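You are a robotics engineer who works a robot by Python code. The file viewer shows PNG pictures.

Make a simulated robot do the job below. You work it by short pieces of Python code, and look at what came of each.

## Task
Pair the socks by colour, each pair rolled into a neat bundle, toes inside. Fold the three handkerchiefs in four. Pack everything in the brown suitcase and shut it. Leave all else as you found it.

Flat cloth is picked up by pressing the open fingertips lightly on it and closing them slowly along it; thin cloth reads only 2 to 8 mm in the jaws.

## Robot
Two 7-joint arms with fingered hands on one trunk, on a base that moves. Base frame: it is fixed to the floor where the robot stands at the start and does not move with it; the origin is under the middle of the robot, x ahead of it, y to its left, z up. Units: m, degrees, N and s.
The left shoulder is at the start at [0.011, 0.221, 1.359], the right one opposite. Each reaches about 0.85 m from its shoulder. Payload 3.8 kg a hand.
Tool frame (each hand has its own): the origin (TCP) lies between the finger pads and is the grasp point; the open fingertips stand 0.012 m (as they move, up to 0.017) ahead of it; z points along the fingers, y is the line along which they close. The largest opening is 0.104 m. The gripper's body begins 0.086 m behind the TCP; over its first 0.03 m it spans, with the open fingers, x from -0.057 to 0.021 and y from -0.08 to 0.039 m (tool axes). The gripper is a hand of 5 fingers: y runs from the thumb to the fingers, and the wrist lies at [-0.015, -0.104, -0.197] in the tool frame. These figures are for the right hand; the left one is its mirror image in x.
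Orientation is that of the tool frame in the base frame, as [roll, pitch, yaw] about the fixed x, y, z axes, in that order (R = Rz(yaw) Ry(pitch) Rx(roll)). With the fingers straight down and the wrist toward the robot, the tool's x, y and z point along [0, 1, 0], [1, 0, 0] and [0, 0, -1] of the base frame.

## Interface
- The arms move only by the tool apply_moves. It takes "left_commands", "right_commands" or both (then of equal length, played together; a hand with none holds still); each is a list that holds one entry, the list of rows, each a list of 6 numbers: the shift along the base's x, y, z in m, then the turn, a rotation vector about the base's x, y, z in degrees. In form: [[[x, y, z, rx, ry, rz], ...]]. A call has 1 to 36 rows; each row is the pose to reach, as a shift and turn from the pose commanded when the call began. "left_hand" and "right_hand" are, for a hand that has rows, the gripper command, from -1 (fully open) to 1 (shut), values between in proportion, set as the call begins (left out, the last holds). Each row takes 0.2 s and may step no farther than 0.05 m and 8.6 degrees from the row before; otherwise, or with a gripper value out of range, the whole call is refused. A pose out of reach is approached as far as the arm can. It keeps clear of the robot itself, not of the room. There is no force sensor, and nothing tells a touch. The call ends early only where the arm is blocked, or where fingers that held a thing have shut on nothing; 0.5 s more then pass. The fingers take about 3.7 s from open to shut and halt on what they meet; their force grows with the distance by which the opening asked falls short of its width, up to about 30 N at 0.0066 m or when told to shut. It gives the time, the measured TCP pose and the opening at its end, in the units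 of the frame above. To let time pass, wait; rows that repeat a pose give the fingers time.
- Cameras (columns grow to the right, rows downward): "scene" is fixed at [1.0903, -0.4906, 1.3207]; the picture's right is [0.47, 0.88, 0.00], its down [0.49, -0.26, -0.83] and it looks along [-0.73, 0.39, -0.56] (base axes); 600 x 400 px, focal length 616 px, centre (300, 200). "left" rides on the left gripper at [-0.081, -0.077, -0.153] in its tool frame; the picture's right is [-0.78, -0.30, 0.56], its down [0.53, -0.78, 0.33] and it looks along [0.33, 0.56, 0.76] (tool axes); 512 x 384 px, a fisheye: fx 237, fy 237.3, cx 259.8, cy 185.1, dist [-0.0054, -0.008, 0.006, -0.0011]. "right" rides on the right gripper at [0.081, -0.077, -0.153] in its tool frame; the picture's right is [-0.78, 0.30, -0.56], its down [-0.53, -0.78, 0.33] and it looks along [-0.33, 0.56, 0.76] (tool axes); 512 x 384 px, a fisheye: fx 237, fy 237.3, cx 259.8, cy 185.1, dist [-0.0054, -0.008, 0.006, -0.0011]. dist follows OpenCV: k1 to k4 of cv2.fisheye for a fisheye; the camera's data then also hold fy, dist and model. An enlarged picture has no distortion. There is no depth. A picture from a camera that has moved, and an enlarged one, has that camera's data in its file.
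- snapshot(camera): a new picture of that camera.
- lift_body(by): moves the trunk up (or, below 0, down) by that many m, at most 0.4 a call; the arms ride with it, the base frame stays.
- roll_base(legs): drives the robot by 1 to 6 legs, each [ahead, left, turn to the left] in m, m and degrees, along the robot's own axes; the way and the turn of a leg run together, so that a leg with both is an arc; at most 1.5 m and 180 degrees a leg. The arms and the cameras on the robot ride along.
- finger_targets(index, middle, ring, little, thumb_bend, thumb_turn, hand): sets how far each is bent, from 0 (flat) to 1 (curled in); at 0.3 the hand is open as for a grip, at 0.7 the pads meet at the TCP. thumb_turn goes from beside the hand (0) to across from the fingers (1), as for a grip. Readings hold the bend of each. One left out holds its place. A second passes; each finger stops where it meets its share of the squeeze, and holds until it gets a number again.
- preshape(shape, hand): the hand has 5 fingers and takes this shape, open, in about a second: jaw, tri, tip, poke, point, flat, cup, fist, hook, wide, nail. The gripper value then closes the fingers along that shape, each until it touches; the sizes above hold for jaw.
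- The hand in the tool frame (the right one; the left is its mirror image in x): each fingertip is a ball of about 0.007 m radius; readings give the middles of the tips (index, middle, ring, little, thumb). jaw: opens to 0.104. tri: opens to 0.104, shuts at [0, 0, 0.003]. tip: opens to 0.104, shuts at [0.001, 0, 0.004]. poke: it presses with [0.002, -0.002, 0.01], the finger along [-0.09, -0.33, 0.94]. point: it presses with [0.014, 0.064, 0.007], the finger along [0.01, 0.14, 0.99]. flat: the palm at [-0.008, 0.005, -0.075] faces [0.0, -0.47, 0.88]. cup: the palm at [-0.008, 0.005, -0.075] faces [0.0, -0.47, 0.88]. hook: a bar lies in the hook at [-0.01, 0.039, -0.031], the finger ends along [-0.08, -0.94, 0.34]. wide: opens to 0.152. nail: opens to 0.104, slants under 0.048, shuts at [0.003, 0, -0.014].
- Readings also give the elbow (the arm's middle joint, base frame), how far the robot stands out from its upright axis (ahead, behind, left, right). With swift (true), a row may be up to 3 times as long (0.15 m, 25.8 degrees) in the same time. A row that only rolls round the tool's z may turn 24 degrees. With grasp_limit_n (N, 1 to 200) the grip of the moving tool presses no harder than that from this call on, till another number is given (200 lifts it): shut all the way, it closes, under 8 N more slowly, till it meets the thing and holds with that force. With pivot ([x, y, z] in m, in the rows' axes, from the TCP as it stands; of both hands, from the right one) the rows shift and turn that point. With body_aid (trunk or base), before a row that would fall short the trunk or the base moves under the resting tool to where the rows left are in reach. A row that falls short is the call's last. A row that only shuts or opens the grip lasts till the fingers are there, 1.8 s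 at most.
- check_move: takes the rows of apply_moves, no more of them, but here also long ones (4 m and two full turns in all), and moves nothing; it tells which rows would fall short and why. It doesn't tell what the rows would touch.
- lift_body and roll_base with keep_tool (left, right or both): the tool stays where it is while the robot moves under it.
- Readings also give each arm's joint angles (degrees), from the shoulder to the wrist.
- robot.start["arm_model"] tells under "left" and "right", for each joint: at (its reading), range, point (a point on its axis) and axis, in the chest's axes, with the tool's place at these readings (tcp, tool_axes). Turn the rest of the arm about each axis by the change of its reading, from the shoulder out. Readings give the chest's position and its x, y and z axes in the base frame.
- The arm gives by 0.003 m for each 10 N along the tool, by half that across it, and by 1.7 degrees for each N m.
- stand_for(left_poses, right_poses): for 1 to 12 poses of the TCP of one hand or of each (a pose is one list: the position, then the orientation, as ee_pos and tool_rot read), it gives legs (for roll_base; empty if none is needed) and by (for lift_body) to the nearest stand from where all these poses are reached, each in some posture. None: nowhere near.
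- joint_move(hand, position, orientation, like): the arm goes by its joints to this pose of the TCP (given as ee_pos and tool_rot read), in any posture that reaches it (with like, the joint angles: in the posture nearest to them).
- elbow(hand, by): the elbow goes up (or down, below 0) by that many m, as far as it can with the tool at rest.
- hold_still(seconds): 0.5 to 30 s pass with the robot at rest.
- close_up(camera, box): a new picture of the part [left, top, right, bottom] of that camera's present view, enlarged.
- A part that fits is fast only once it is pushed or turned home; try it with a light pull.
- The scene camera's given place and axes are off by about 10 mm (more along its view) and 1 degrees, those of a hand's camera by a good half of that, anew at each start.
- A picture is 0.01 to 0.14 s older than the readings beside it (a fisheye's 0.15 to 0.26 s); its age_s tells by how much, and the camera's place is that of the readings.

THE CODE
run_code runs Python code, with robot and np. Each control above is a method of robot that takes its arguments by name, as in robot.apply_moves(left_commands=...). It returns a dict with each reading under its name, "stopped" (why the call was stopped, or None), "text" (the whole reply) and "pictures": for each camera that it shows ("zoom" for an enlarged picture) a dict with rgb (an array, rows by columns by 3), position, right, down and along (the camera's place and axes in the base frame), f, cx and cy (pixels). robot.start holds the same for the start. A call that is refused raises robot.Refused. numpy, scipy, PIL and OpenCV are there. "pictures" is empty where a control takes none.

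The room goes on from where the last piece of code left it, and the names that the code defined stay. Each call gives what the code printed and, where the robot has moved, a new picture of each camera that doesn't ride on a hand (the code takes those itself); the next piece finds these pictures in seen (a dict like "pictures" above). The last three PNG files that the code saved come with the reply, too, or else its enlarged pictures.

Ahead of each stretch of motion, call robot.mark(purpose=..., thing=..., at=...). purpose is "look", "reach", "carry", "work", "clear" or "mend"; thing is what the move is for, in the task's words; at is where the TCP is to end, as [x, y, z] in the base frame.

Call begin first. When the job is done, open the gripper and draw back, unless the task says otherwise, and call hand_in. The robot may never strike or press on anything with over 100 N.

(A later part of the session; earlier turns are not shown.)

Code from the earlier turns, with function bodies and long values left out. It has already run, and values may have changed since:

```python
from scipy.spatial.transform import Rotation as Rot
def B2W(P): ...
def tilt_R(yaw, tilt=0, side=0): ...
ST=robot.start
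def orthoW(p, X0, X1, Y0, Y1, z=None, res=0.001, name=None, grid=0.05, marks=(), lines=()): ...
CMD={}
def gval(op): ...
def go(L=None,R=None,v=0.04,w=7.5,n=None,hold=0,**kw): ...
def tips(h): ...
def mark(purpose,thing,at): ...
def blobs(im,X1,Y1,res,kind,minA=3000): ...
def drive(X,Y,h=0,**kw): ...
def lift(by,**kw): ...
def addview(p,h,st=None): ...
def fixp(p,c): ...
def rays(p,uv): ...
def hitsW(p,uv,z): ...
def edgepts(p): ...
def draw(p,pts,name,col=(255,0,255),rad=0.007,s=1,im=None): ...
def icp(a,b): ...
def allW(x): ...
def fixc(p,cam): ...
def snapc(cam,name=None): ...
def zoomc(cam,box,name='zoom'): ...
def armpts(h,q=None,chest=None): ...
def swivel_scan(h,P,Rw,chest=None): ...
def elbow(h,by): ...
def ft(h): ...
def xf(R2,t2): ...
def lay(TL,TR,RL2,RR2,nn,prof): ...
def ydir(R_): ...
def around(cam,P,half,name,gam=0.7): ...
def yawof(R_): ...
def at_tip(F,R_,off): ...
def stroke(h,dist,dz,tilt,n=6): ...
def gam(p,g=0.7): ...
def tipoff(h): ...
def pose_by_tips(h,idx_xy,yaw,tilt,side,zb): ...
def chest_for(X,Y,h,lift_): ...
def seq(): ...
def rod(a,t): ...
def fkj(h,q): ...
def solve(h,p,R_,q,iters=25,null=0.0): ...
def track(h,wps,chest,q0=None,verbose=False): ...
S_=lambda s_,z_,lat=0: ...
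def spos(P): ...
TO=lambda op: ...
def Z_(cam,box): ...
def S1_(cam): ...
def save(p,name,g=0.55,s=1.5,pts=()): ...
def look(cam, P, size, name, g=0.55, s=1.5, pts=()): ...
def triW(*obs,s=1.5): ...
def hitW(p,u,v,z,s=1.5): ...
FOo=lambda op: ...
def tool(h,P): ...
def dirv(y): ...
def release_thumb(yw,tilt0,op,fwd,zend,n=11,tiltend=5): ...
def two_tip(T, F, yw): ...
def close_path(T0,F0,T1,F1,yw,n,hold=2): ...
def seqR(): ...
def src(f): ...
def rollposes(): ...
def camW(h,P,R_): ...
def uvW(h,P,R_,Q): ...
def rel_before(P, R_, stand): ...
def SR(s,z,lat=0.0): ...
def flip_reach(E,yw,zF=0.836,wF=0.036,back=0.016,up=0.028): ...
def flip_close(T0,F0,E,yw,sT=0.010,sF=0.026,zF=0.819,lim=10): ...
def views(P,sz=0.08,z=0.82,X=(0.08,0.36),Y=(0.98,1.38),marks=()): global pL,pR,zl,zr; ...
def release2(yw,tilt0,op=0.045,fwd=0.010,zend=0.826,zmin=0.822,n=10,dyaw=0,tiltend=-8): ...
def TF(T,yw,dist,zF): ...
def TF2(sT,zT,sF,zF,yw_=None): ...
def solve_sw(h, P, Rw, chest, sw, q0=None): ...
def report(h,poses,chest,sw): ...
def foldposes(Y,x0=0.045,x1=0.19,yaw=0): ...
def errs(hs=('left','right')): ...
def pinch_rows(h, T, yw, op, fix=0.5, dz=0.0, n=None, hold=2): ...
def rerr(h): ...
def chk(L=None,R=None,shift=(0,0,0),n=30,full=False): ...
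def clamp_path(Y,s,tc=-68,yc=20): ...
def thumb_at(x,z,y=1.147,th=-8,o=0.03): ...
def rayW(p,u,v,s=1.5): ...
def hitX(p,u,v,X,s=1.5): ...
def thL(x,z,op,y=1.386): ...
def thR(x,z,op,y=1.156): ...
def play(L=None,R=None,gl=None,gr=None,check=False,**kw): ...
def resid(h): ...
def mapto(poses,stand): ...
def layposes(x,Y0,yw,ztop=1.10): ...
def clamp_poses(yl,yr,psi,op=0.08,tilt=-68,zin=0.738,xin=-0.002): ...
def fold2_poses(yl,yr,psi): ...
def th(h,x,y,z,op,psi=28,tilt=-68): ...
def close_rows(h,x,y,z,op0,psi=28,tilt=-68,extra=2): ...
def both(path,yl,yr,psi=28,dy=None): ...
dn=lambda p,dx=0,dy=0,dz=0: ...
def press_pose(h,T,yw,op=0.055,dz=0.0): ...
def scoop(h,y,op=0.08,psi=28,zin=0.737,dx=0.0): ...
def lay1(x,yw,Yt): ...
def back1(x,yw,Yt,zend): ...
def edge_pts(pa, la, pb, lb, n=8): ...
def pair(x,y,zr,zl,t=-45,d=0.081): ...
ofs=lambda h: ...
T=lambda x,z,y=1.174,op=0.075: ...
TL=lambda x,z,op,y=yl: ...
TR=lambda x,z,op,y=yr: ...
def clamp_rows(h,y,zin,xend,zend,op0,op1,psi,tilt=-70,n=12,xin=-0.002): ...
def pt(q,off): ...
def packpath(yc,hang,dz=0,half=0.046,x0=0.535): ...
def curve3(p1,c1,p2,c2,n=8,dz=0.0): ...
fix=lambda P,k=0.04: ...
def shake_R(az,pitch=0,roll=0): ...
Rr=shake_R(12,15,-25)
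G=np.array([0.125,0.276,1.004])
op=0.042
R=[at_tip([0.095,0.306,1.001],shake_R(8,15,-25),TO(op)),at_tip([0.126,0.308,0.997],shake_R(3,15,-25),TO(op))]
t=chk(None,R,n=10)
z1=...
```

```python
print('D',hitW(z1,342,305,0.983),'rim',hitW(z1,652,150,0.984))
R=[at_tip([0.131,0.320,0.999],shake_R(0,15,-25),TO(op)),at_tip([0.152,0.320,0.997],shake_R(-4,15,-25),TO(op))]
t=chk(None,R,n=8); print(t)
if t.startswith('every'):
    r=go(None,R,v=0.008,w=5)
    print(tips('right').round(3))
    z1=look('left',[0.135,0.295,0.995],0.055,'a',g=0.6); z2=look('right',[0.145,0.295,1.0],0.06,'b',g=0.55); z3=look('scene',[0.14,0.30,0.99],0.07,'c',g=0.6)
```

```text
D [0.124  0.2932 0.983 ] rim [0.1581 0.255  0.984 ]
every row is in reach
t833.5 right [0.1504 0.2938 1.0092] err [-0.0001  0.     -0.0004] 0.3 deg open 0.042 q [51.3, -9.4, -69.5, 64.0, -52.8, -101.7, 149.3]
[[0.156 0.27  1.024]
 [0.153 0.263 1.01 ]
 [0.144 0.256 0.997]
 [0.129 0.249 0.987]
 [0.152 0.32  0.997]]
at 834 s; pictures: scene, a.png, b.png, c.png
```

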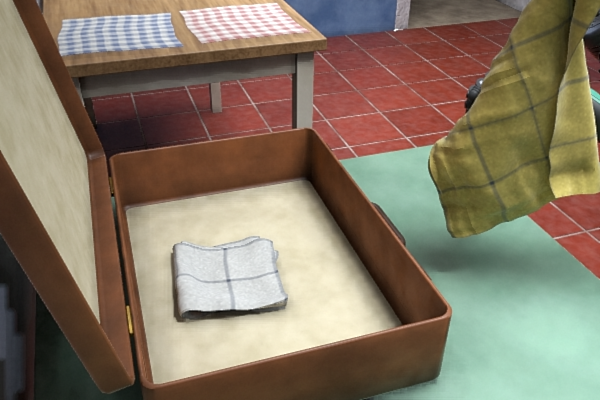

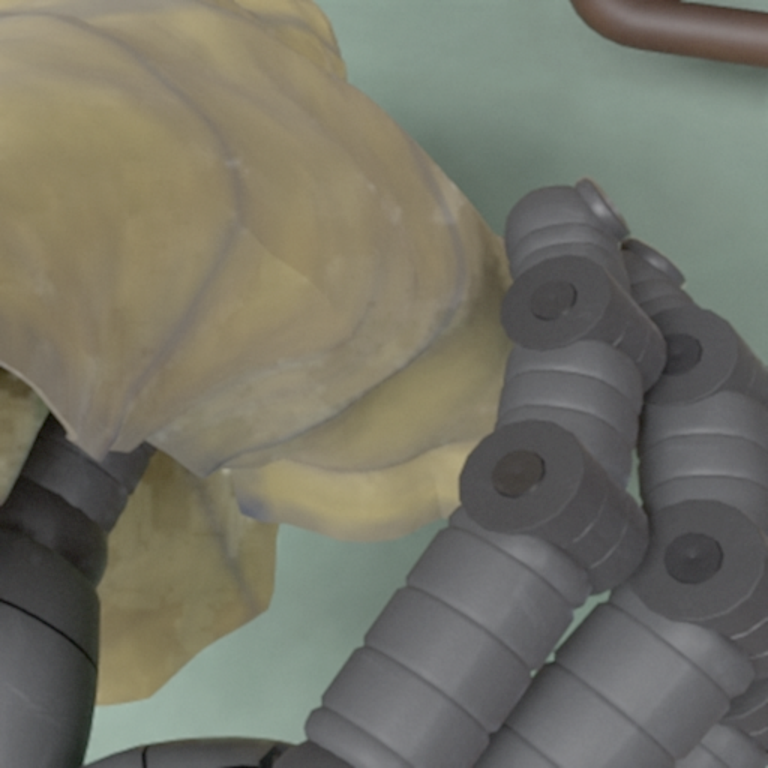

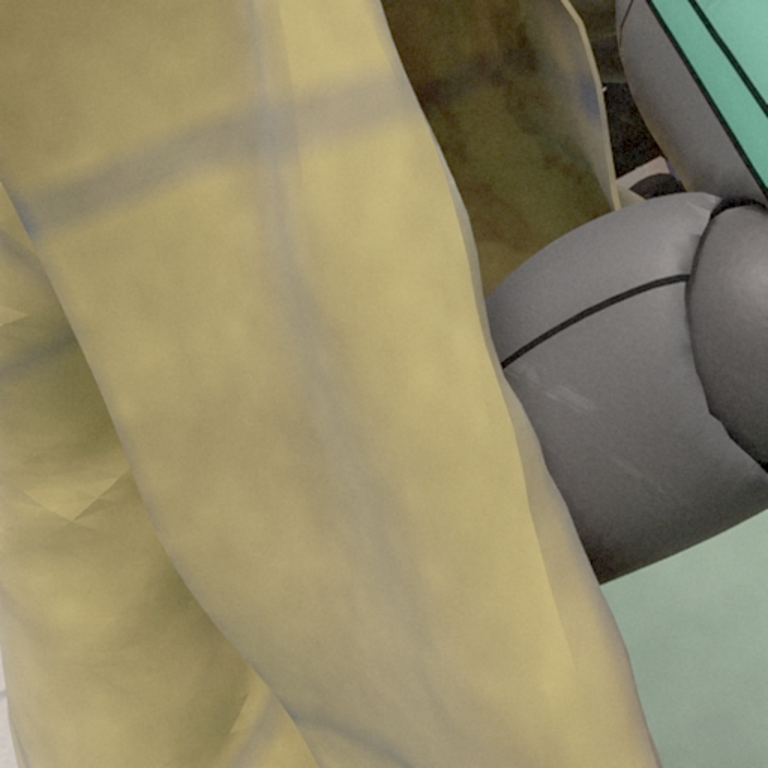

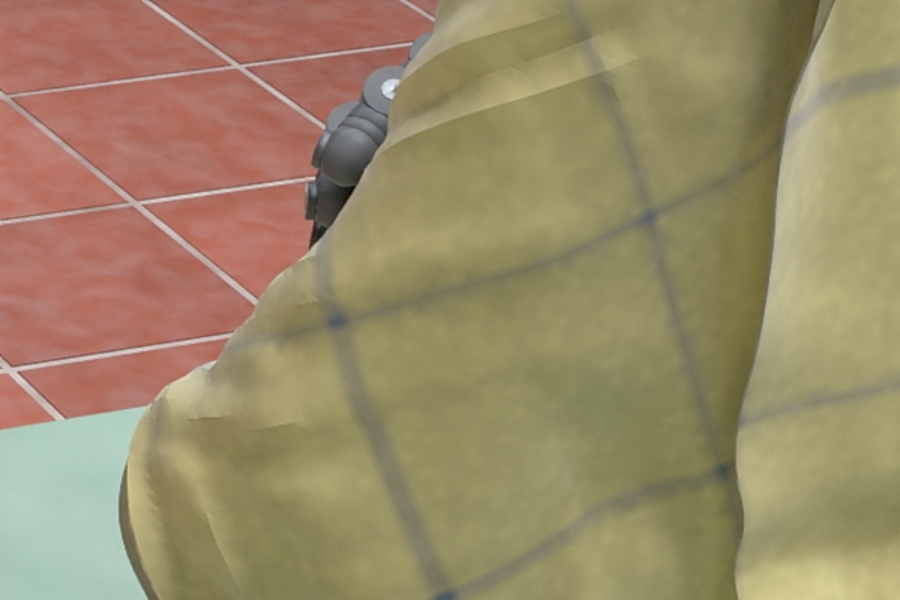

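```python
L=[(np.array([0.098,0.318,1.19]),tilt_R(58,14)),(np.array([0.105,0.312,1.19]),tilt_R(85,20))]
t=chk(L,None,n=14); print(t)
if t.startswith('every'):
    mark('work','yellow handkerchief',L[-1][0])
    r=go(L,None,v=0.02,w=5)
    z1=look('left',[0.135,0.295,0.995],0.075,'a',g=0.6); z2=look('right',[0.145,0.295,1.01],0.08,'b',g=0.55); z3=look('scene',[0.14,0.30,0.97],0.11,'c',g=0.6)
```

```text
every row is in reach
t839.6 left [0.1048 0.3115 1.1904] err [-0.0002 -0.0005  0.0004] 0.2 deg open 0.0026 q [121.1, 8.9, -98.2, 54.1, 99.4, -112.5, 126.2]
at 840 s; pictures: scene, a.png, b.png, c.png
```

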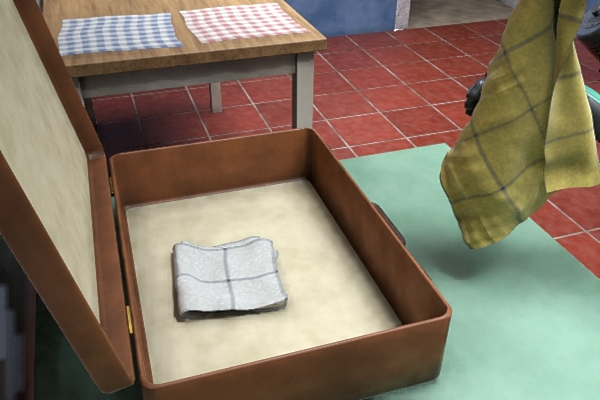

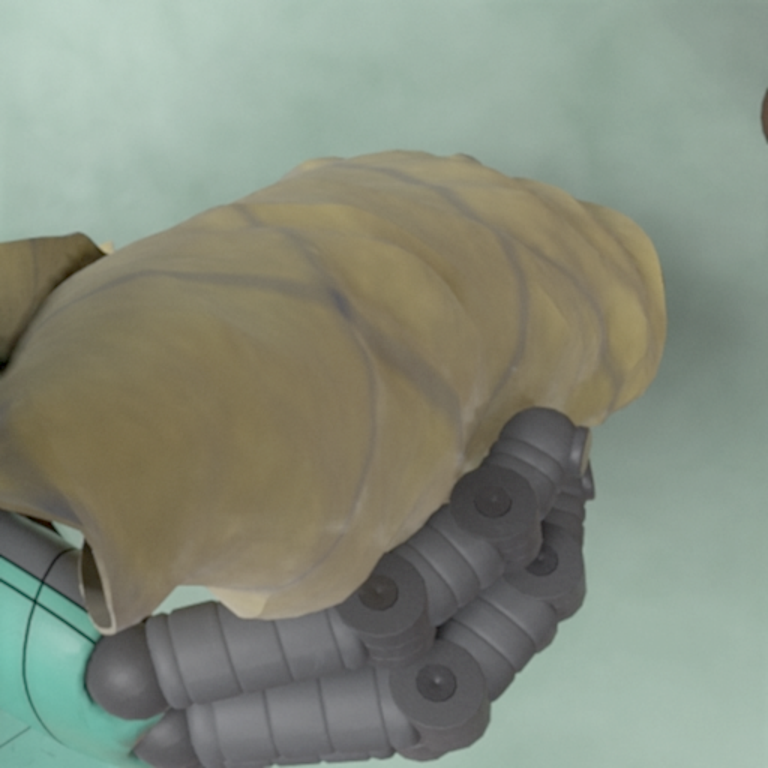

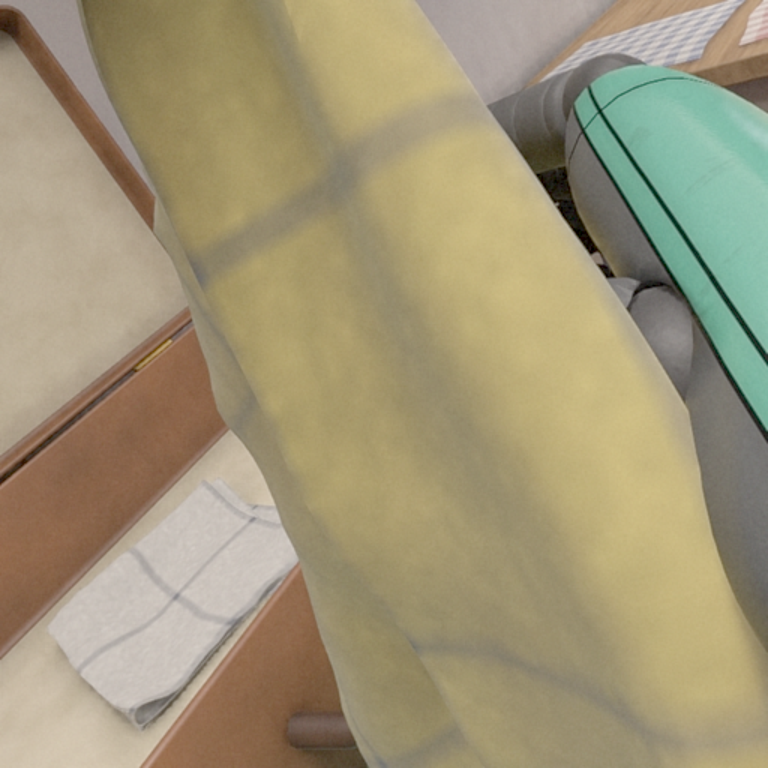

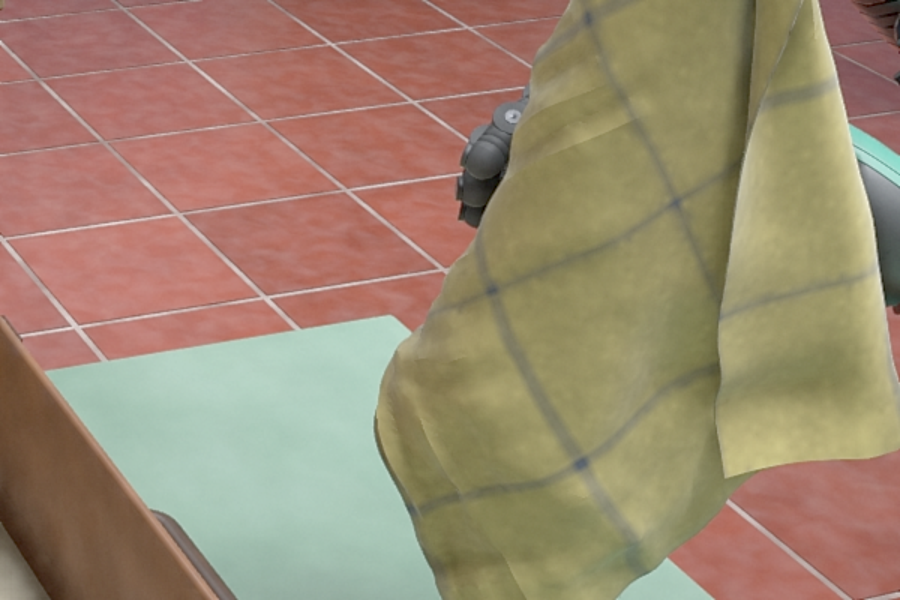

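```python
p0,R0=CMD['right']; p1=np.array([0.124,0.282,1.005]); n=10
cl=[(p0+(p1-p0)*min(1,(i+1)/6),R0) for i in range(n)]
mark('reach','yellow handkerchief',p1)
r=play(None,cl,gr=1,grasp_limit_n=12); ft('right')
z1=look('left',[0.115,0.29,1.0],0.075,'a',g=0.6); z2=look('right',[0.12,0.285,1.01],0.08,'b',g=0.55)
```

```text
t842.4 right [0.1239 0.2823 1.0048] err [-0.0001  0.0003 -0.0002] 0.3 deg open 0.0 q [55.6, -3.2, -80.0, 72.9, -42.6, -110.4, 151.9]
right tips [[0.0072, 0.0026, 0.0038], [-0.0115, 0.0009, 0.0049], [-0.0276, -0.0023, 0.0015], [-0.0417, 0.0022, -0.0118], [-0.0005, -0.0069, 0.0044]] [0.7, 0.71, 0.72, 0.72, 0.7, 1.0] z [1.0112 0.9938 0.9793 0.9721 1.0004]
at 843 s; pictures: scene, a.png, b.png
```

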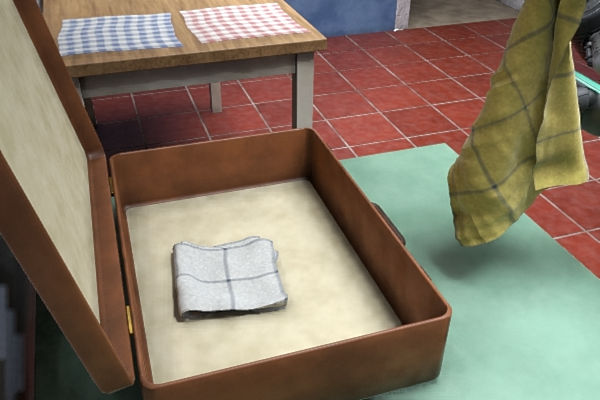

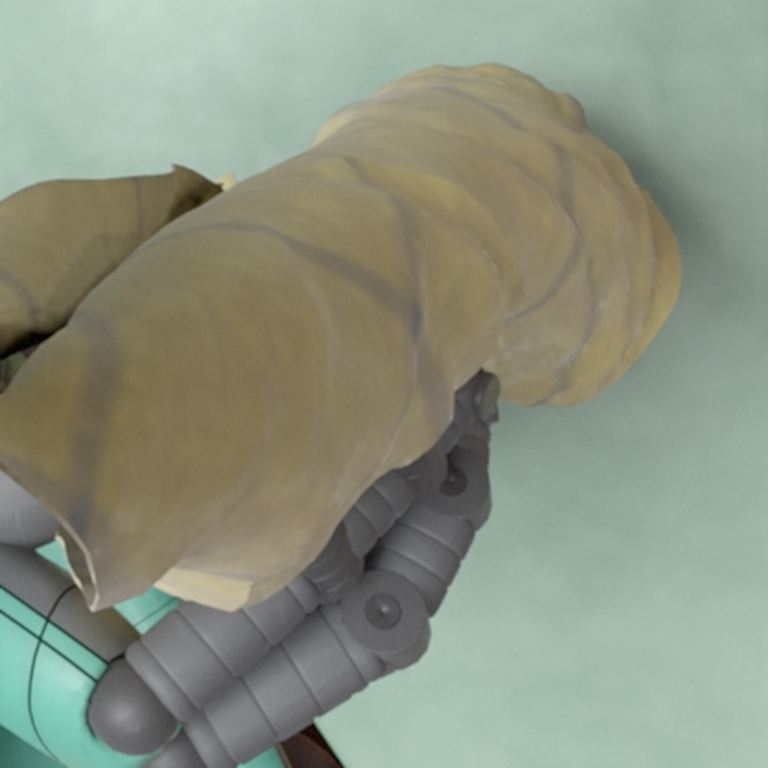

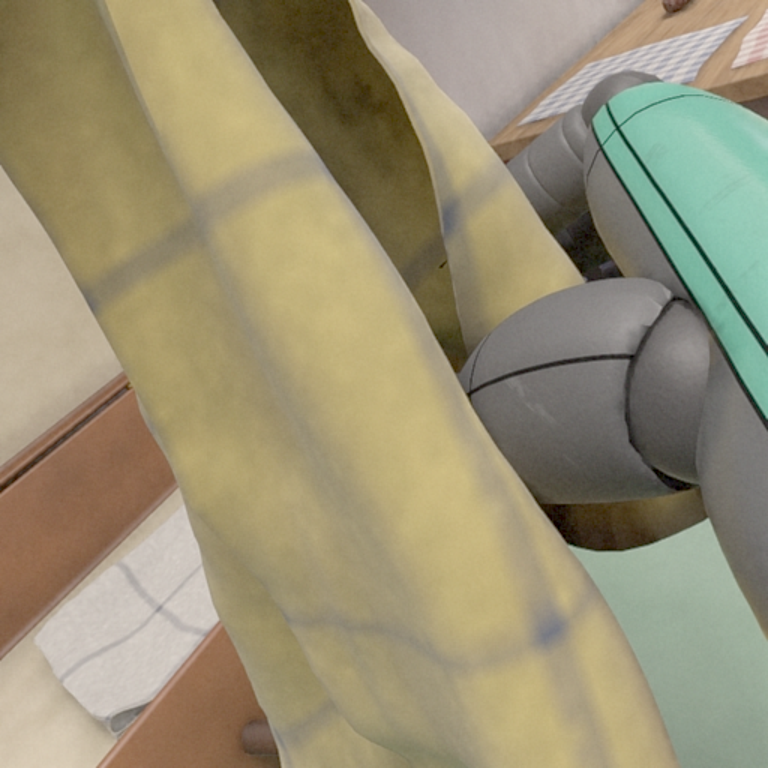

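```python
def mid(a,b,u=0.5): return a@Rot.from_rotvec(u*Rot.from_matrix(a.T@b).as_rotvec()).as_matrix()
RL1=tilt_R(-15,-25); RR1=tilt_R(15,-25)
L=[(np.array([0.09,0.345,1.18]),tilt_R(35,5)),(np.array([0.06,0.36,1.13]),RL1)]
R=[(np.array([0.10,0.215,1.06]),mid(CMD['right'][1],RR1)),(np.array([0.06,0.168,1.13]),RR1)]
t=chk(L,R,n=30); print(t)
if t.startswith('every'):
    mark('work','yellow handkerchief',R[-1][0])
    r=go(L,R,v=0.02,w=6)
    print(B2W(ST['left_elbow']),B2W(ST['right_elbow']))
    z1=look('left',[0.06,0.26,1.02],0.17,'a',g=0.6); z2=look('right',[0.06,0.26,1.02],0.17,'b',g=0.55)
```

```text
every row is in reach
t848.5 left [0.0592 0.3589 1.1304] err [-0.0008 -0.0011  0.0004] 0.1 deg open 0.0026 q [123.9, 59.0, -109.4, 129.1, 46.6, -54.2, 74.2]
t848.5 right [0.06   0.1686 1.1302] err [0.     0.0006 0.0002] 0.5 deg open 0.0 q [76.6, 52.0, -60.0, 128.3, 39.2, -73.5, 57.6]
[-0.266   0.7094  1.283 ] [-0.2223 -0.1838  1.1581]
at 849 s; pictures: scene, a.png, b.png
```

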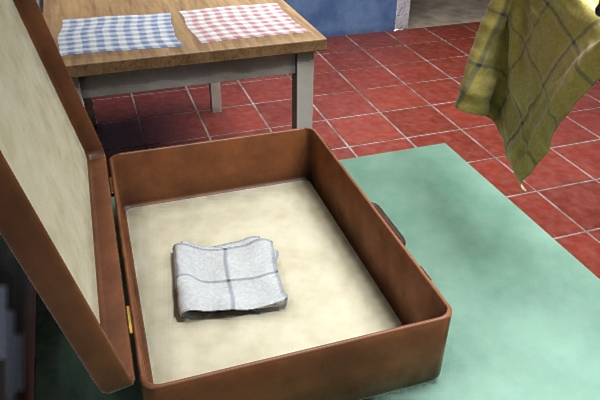

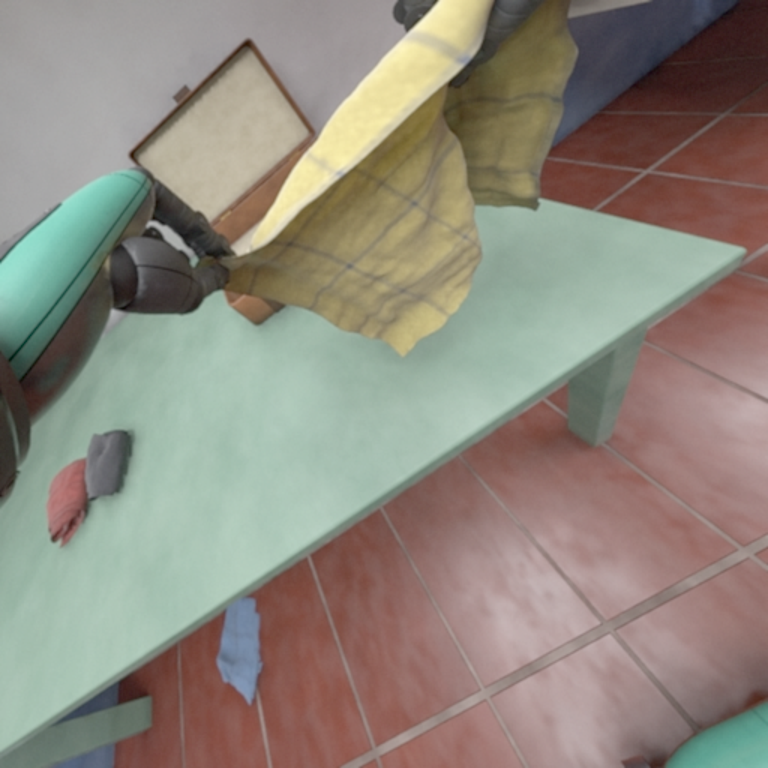

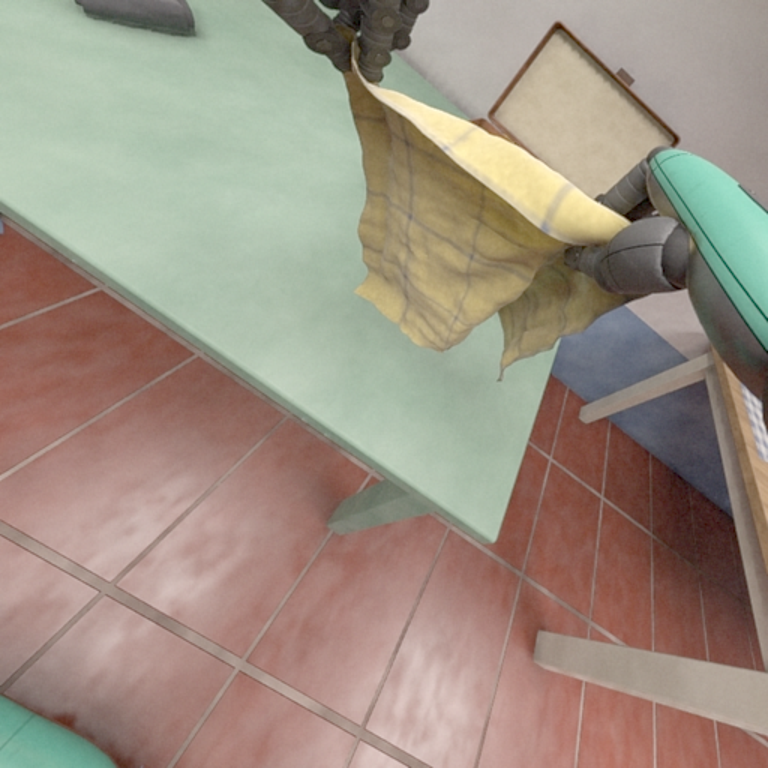

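```python
print('A',triW((z1,404,357),(z2,357,291)),'C',triW((z1,536,210),(z2,499,380)),'mid',triW((z1,480,255),(z2,440,350)))
z3=look('left',[0.05,0.19,1.12],0.085,'a',g=0.6); z4=look('right',[0.05,0.33,1.11],0.085,'b',g=0.55); z5=look('right',[0.06,0.19,1.11],0.085,'c',g=0.55)
```

```text
A (array([0.0648, 0.2964, 0.8715]), array([0.0099, 0.0099])) C (array([0.061 , 0.1125, 0.9365]), array([0.0007, 0.0007])) mid (array([0.0491, 0.1839, 0.9471]), array([0.0046, 0.0046]))
at 850 s; pictures: a.png, b.png, c.png
```

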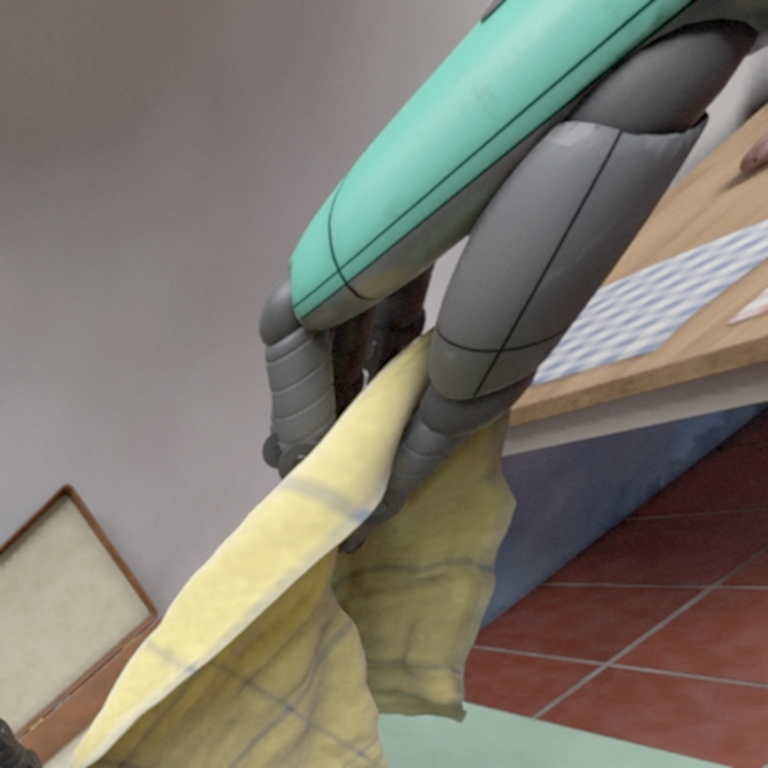

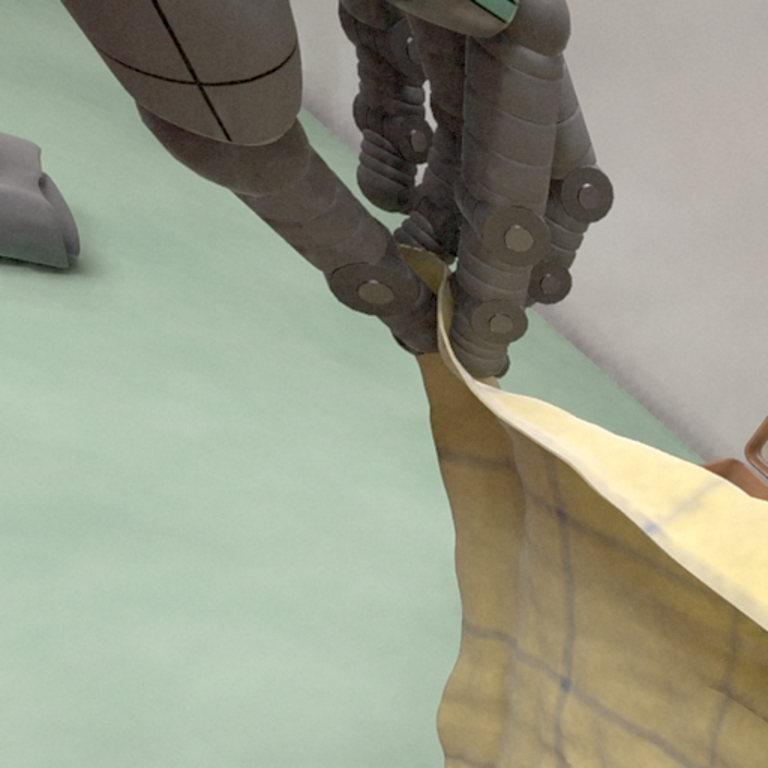

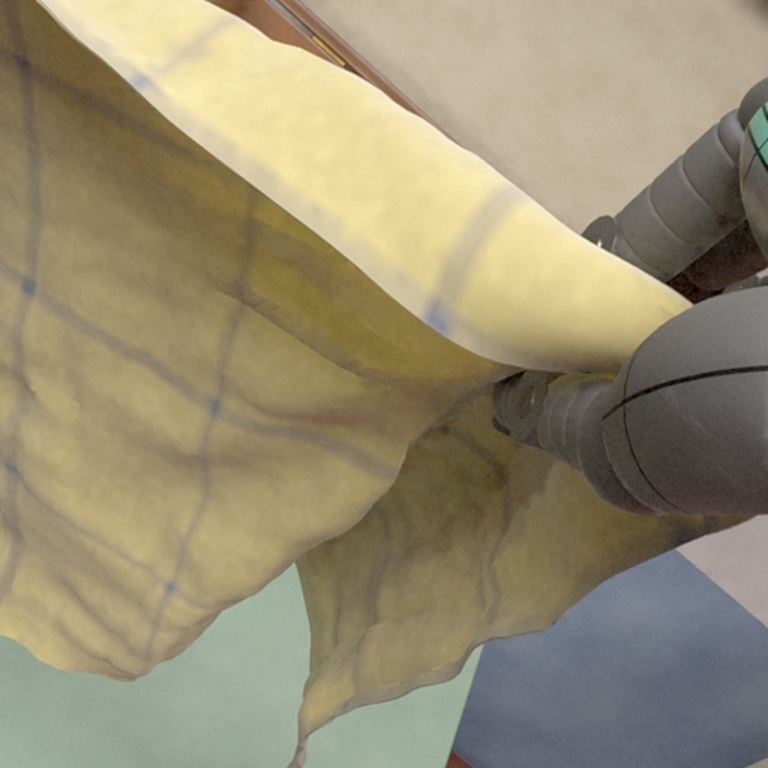

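```python
def layflat(yc,x0):
    Pl=[(x0,1.10,-25),(x0-0.03,1.065,-25),(x0-0.12,1.025,-27),(0.13,0.95,-32),(0.04,0.87,-38),(-0.045,0.820,-42)]
    off=[(0.0,-0.035),(0.005,-0.04),(0.015,-0.04),(0.035,-0.03),(0.045,-0.012),(0.048,0.004)]
    L=[(np.array([x,yc+0.105,z]),tilt_R(-15,t)) for x,z,t in Pl]
    R=[(np.array([x+a,yc-0.092,z+b]),tilt_R(15,t)) for (x,z,t),(a,b) in zip(Pl,off)]
    return L,R
for bx in (-0.38,-0.42,-0.45):
  for x0 in (0.30,0.34):
    L,R=layflat(1.235,x0); st=(bx,1.21,0)
    print(bx,x0,chk(mapto(L,st),mapto(R,st),n=36)[:260])
```

```text
-0.38 0.3 every row is in reach
-0.38 0.34 every row is in reach
-0.42 0.3 every row is in reach
-0.42 0.34 every row is in reach
-0.45 0.3 every row is in reach
-0.45 0.34 every row is in reach
at 850 s; pictures: scene
```

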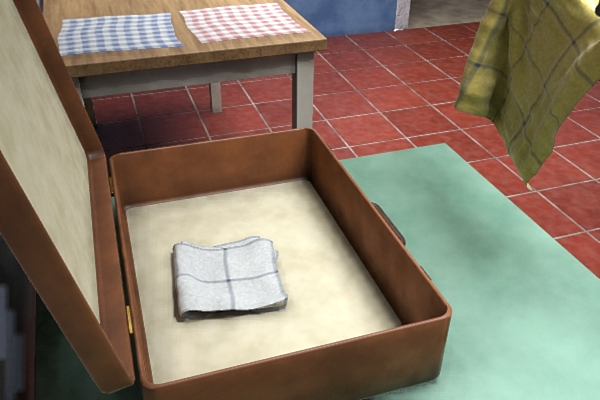

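```python
print(ST['stands out'])
L,R=layflat(1.235,0.33)
mark('carry','yellow handkerchief',R[-1][0])
r=drive(-0.45,1.21,0)
L0=[(np.array([0.27,1.34,1.13]),L[0][1])]; R0=[(np.array([0.27,1.143,1.10]),R[0][1])]
t=chk(L0+L,R0+R,n=36); print(t)
if t.startswith('every') and not r.get('stopped'):
    r=go(L0+L[:1],R0+R[:1],v=0.035,w=6)
    if resid('left')[0]<0.005 and resid('right')[0]<0.005:
        r=go(L[1:4],R[1:4],v=0.022,w=6)
    pL=S1_('left'); pR=S1_('right'); save(pL,'a',0.55); save(pR,'b',0.55)
    print(ST['stands out'])
```

```text
[0.56, 0.33, 0.53, 0.5]
base [-0.4503  1.2048 -0.8   ]
t856.1 left [0.0693 1.2991 1.1306] err [0. 0. 0.] 0.0 deg open 0.0026 q [123.9, 59.0, -109.4, 129.1, 46.7, -54.3, 74.3]
t856.1 right [0.0658 1.1087 1.1301] err [0. 0. 0.] 0.0 deg open 0.0 q [76.6, 52.0, -60.0, 128.3, 39.2, -73.5, 57.6]
every row is in reach
t859.0 left [0.3304 1.3414 1.0997] err [ 0.0004  0.0014 -0.0003] 0.2 deg open 0.0026 q [106.7, 27.9, -108.8, 57.6, 79.3, -25.8, 30.7]
t859.0 right [0.3308 1.1439 1.0651] err [0.0008 0.0009 0.0001] 0.2 deg open 0.0 q [83.1, 13.7, -66.2, 50.5, 44.1, -39.8, 26.6]
t862.1 left [0.1308 1.3409 0.9501] err [0.0008 0.0009 0.0001] 0.1 deg open 0.0026 q [84.9, 59.3, -103.7, 114.9, -2.3, -41.9, 93.4]
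t862.1 right [0.1653 1.1436 0.9196] err [ 0.0003  0.0006 -0.0004] 0.1 deg open 0.0 q [51.3, 36.8, -66.1, 100.0, -2.3, -44.7, 65.8]
[0.64, 0.33, 0.53, 0.45]
at 862 s; pictures: scene, a.png, b.png
```

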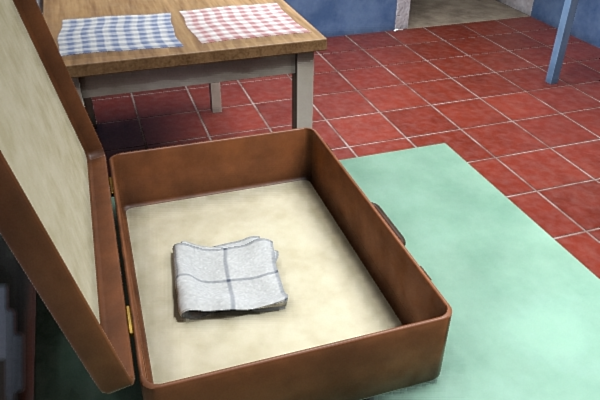

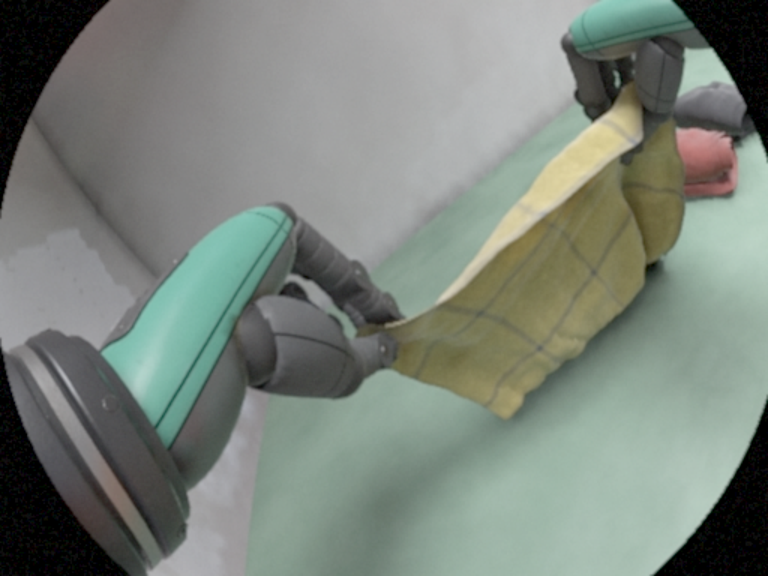

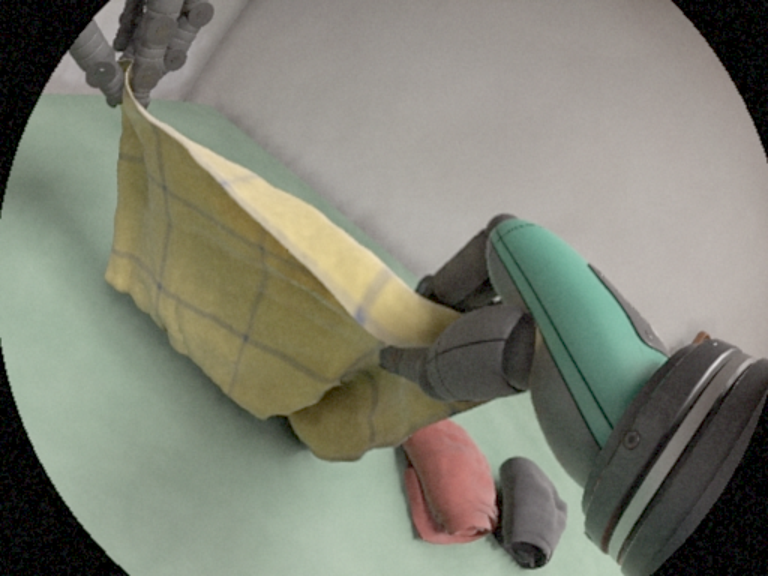

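```python
R[-2]=dn(R[-2],0,-0.004,0); R[-1]=dn(R[-1],0,-0.007,0)
r=go(L[4:],R[4:],v=0.02,w=6)
pL=S1_('left'); pR=S1_('right'); save(pR,'c',0.55)
orthoW(gam(pL,0.55),-0.1,0.3,1.04,1.44,z=0.804,res=0.00055,name='a',grid=0.05)
orthoW(gam(pR,0.55),-0.1,0.3,1.04,1.44,z=0.804,res=0.00055,name='b',grid=0.05)
save(pL,'d',0.55)
```

```text
t865.4 left [-0.045   1.3411  0.8197] err [-0.      0.0011 -0.0003] 0.2 deg open 0.0026 q [54.2, 62.5, -113.5, 122.6, -58.7, -65.7, 121.2]
t865.4 right [0.0034 1.1364 0.8238] err [ 0.0004  0.0004 -0.0002] 0.4 deg open 0.0 q [18.9, 45.1, -66.2, 114.7, -54.3, -47.4, 95.1]
at 865 s; pictures: scene, a.png, b.png, d.png
```

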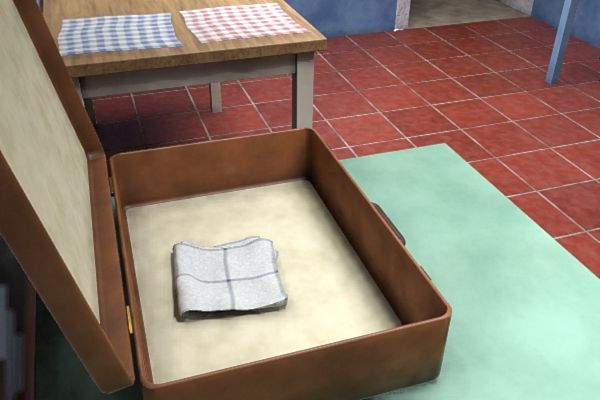

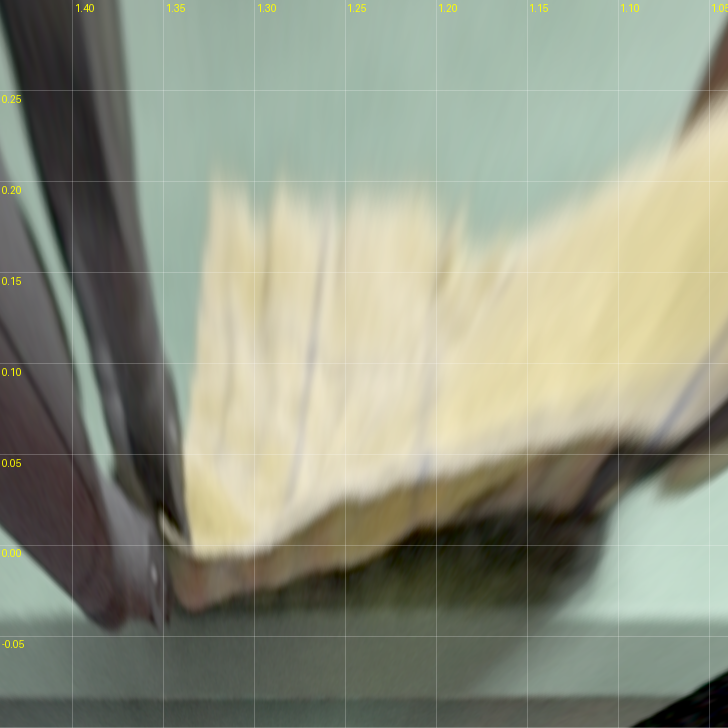

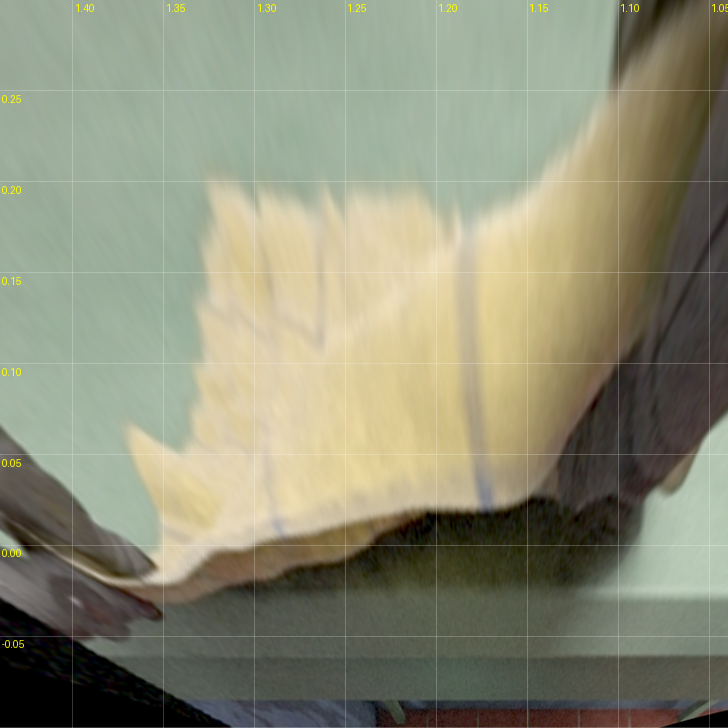

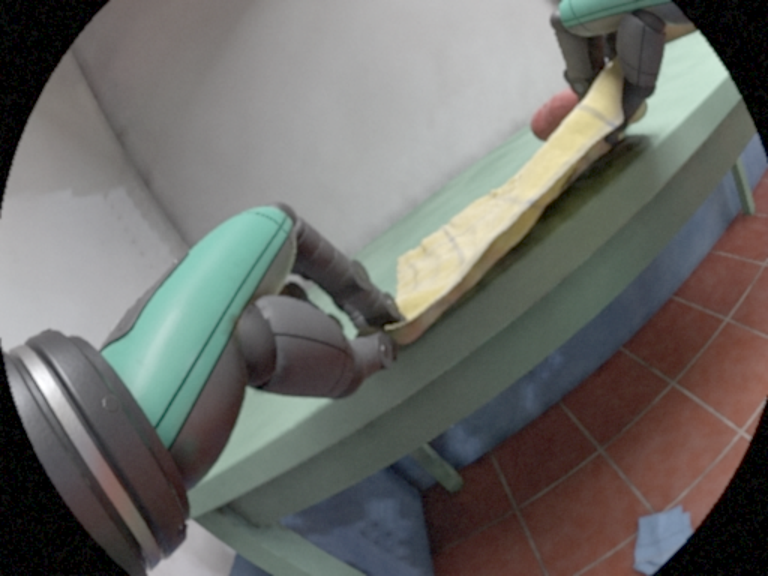

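```python
R=[(np.array([-0.025,1.128,0.824]),tilt_R(18,-42)),(np.array([-0.06,1.112,0.818]),tilt_R(24,-42)),(np.array([-0.085,1.09,0.81]),tilt_R(30,-42)),(np.array([-0.095,1.075,0.85]),tilt_R(32,-42))]
t=chk(None,R); print(t)
if t.startswith('every'):
    mark('clear','yellow handkerchief',R[-1][0])
    r=play(None,[CMD['right']]*2,gr=gval(0.026))
    r=go(None,R,v=0.012)
    pL=S1_('left'); pR=S1_('right')
    orthoW(gam(pR,0.55),-0.1,0.3,1.04,1.44,z=0.804,res=0.00055,name='a',grid=0.05)
    zl=look('left',[0.0,1.17,0.79],0.13,'b',g=0.55); zr=look('right',[0.0,1.19,0.79],0.14,'c',g=0.55)
```

```text
every row is in reach
t866.6 right [0.0033 1.1362 0.8237] err [ 0.0003  0.0002 -0.0003] 0.4 deg open 0.027 q [18.9, 45.2, -66.1, 114.7, -54.3, -47.4, 95.1]
t869.7 right [-0.0948  1.0754  0.8497] err [ 0.0002  0.0004 -0.0003] 0.2 deg open 0.027 q [9.9, 74.3, -65.5, 129.8, -79.1, -35.3, 123.3]
at 870 s; pictures: scene, a.png, b.png, c.png
```

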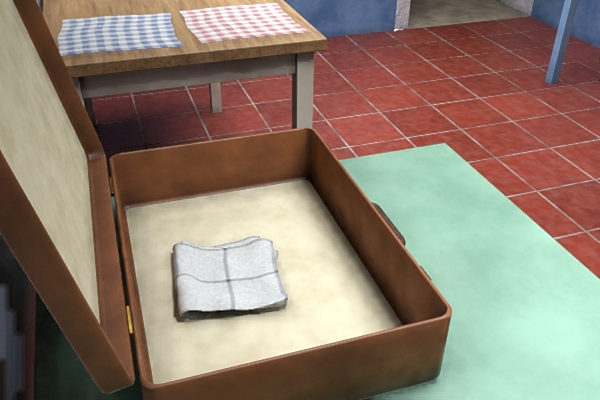

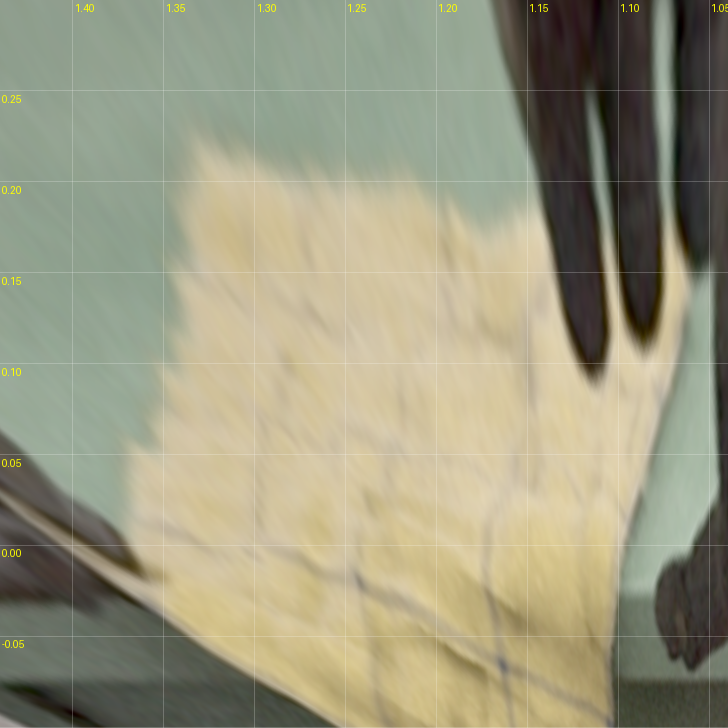

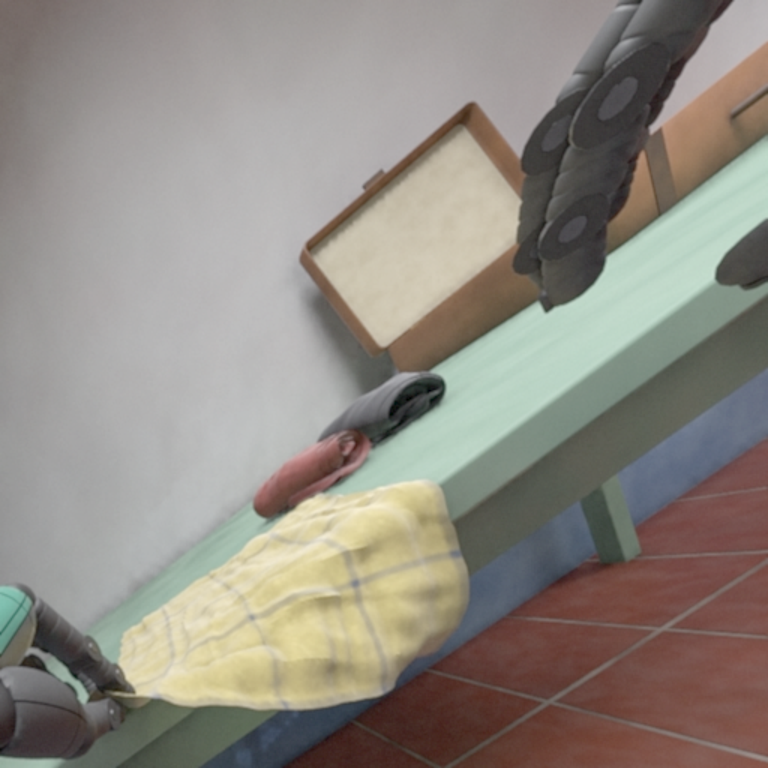

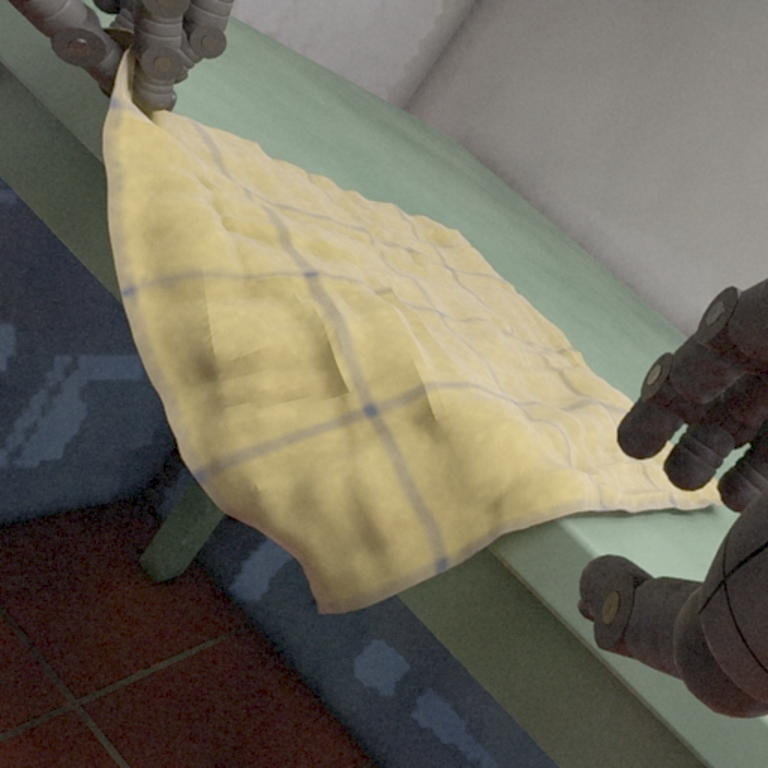

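```python
for nm,a,b in [('side node .07',(456,554),(442,565)),('cross',(357,582),(371,410)),('top node .21',(387,693),(200,474)),('top node .14',(284,709),(129,292)),('cross2',(251,617),(311,273)),('D?',(440,645),(321,613)),('D2?',(465,605),(321,613)),('bend',(410,660),(290,560))]:
    print(nm,triW((zl,*a),(zr,*b)))
z1=look('left',[-0.015,1.135,0.73],0.07,'a',g=0.55); z2=look('right',[-0.015,1.135,0.73],0.07,'b',g=0.55)
```

```text
side node .07 (array([-0.0307,  1.1211,  0.7594]), array([0.0017, 0.0017]))
cross (array([-0.0312,  1.1804,  0.7838]), array([0.0019, 0.0019]))
top node .21 (array([-0.0534,  1.2112,  0.7267]), array([0.0028, 0.0028]))
top node .14 (array([-0.0656,  1.2689,  0.7668]), array([0.0026, 0.0026]))
cross2 (array([-0.0209,  1.2419,  0.8026]), array([0.0019, 0.0019]))
D? (array([-0.0259,  1.1487,  0.705 ]), array([0.0003, 0.0003]))
D2? (array([-0.0467,  1.1401,  0.7299]), array([0.0053, 0.0053]))
bend (array([-0.0279,  1.1722,  0.7116]), array([0.0011, 0.0011]))
at 870 s; pictures: a.png, b.png
```

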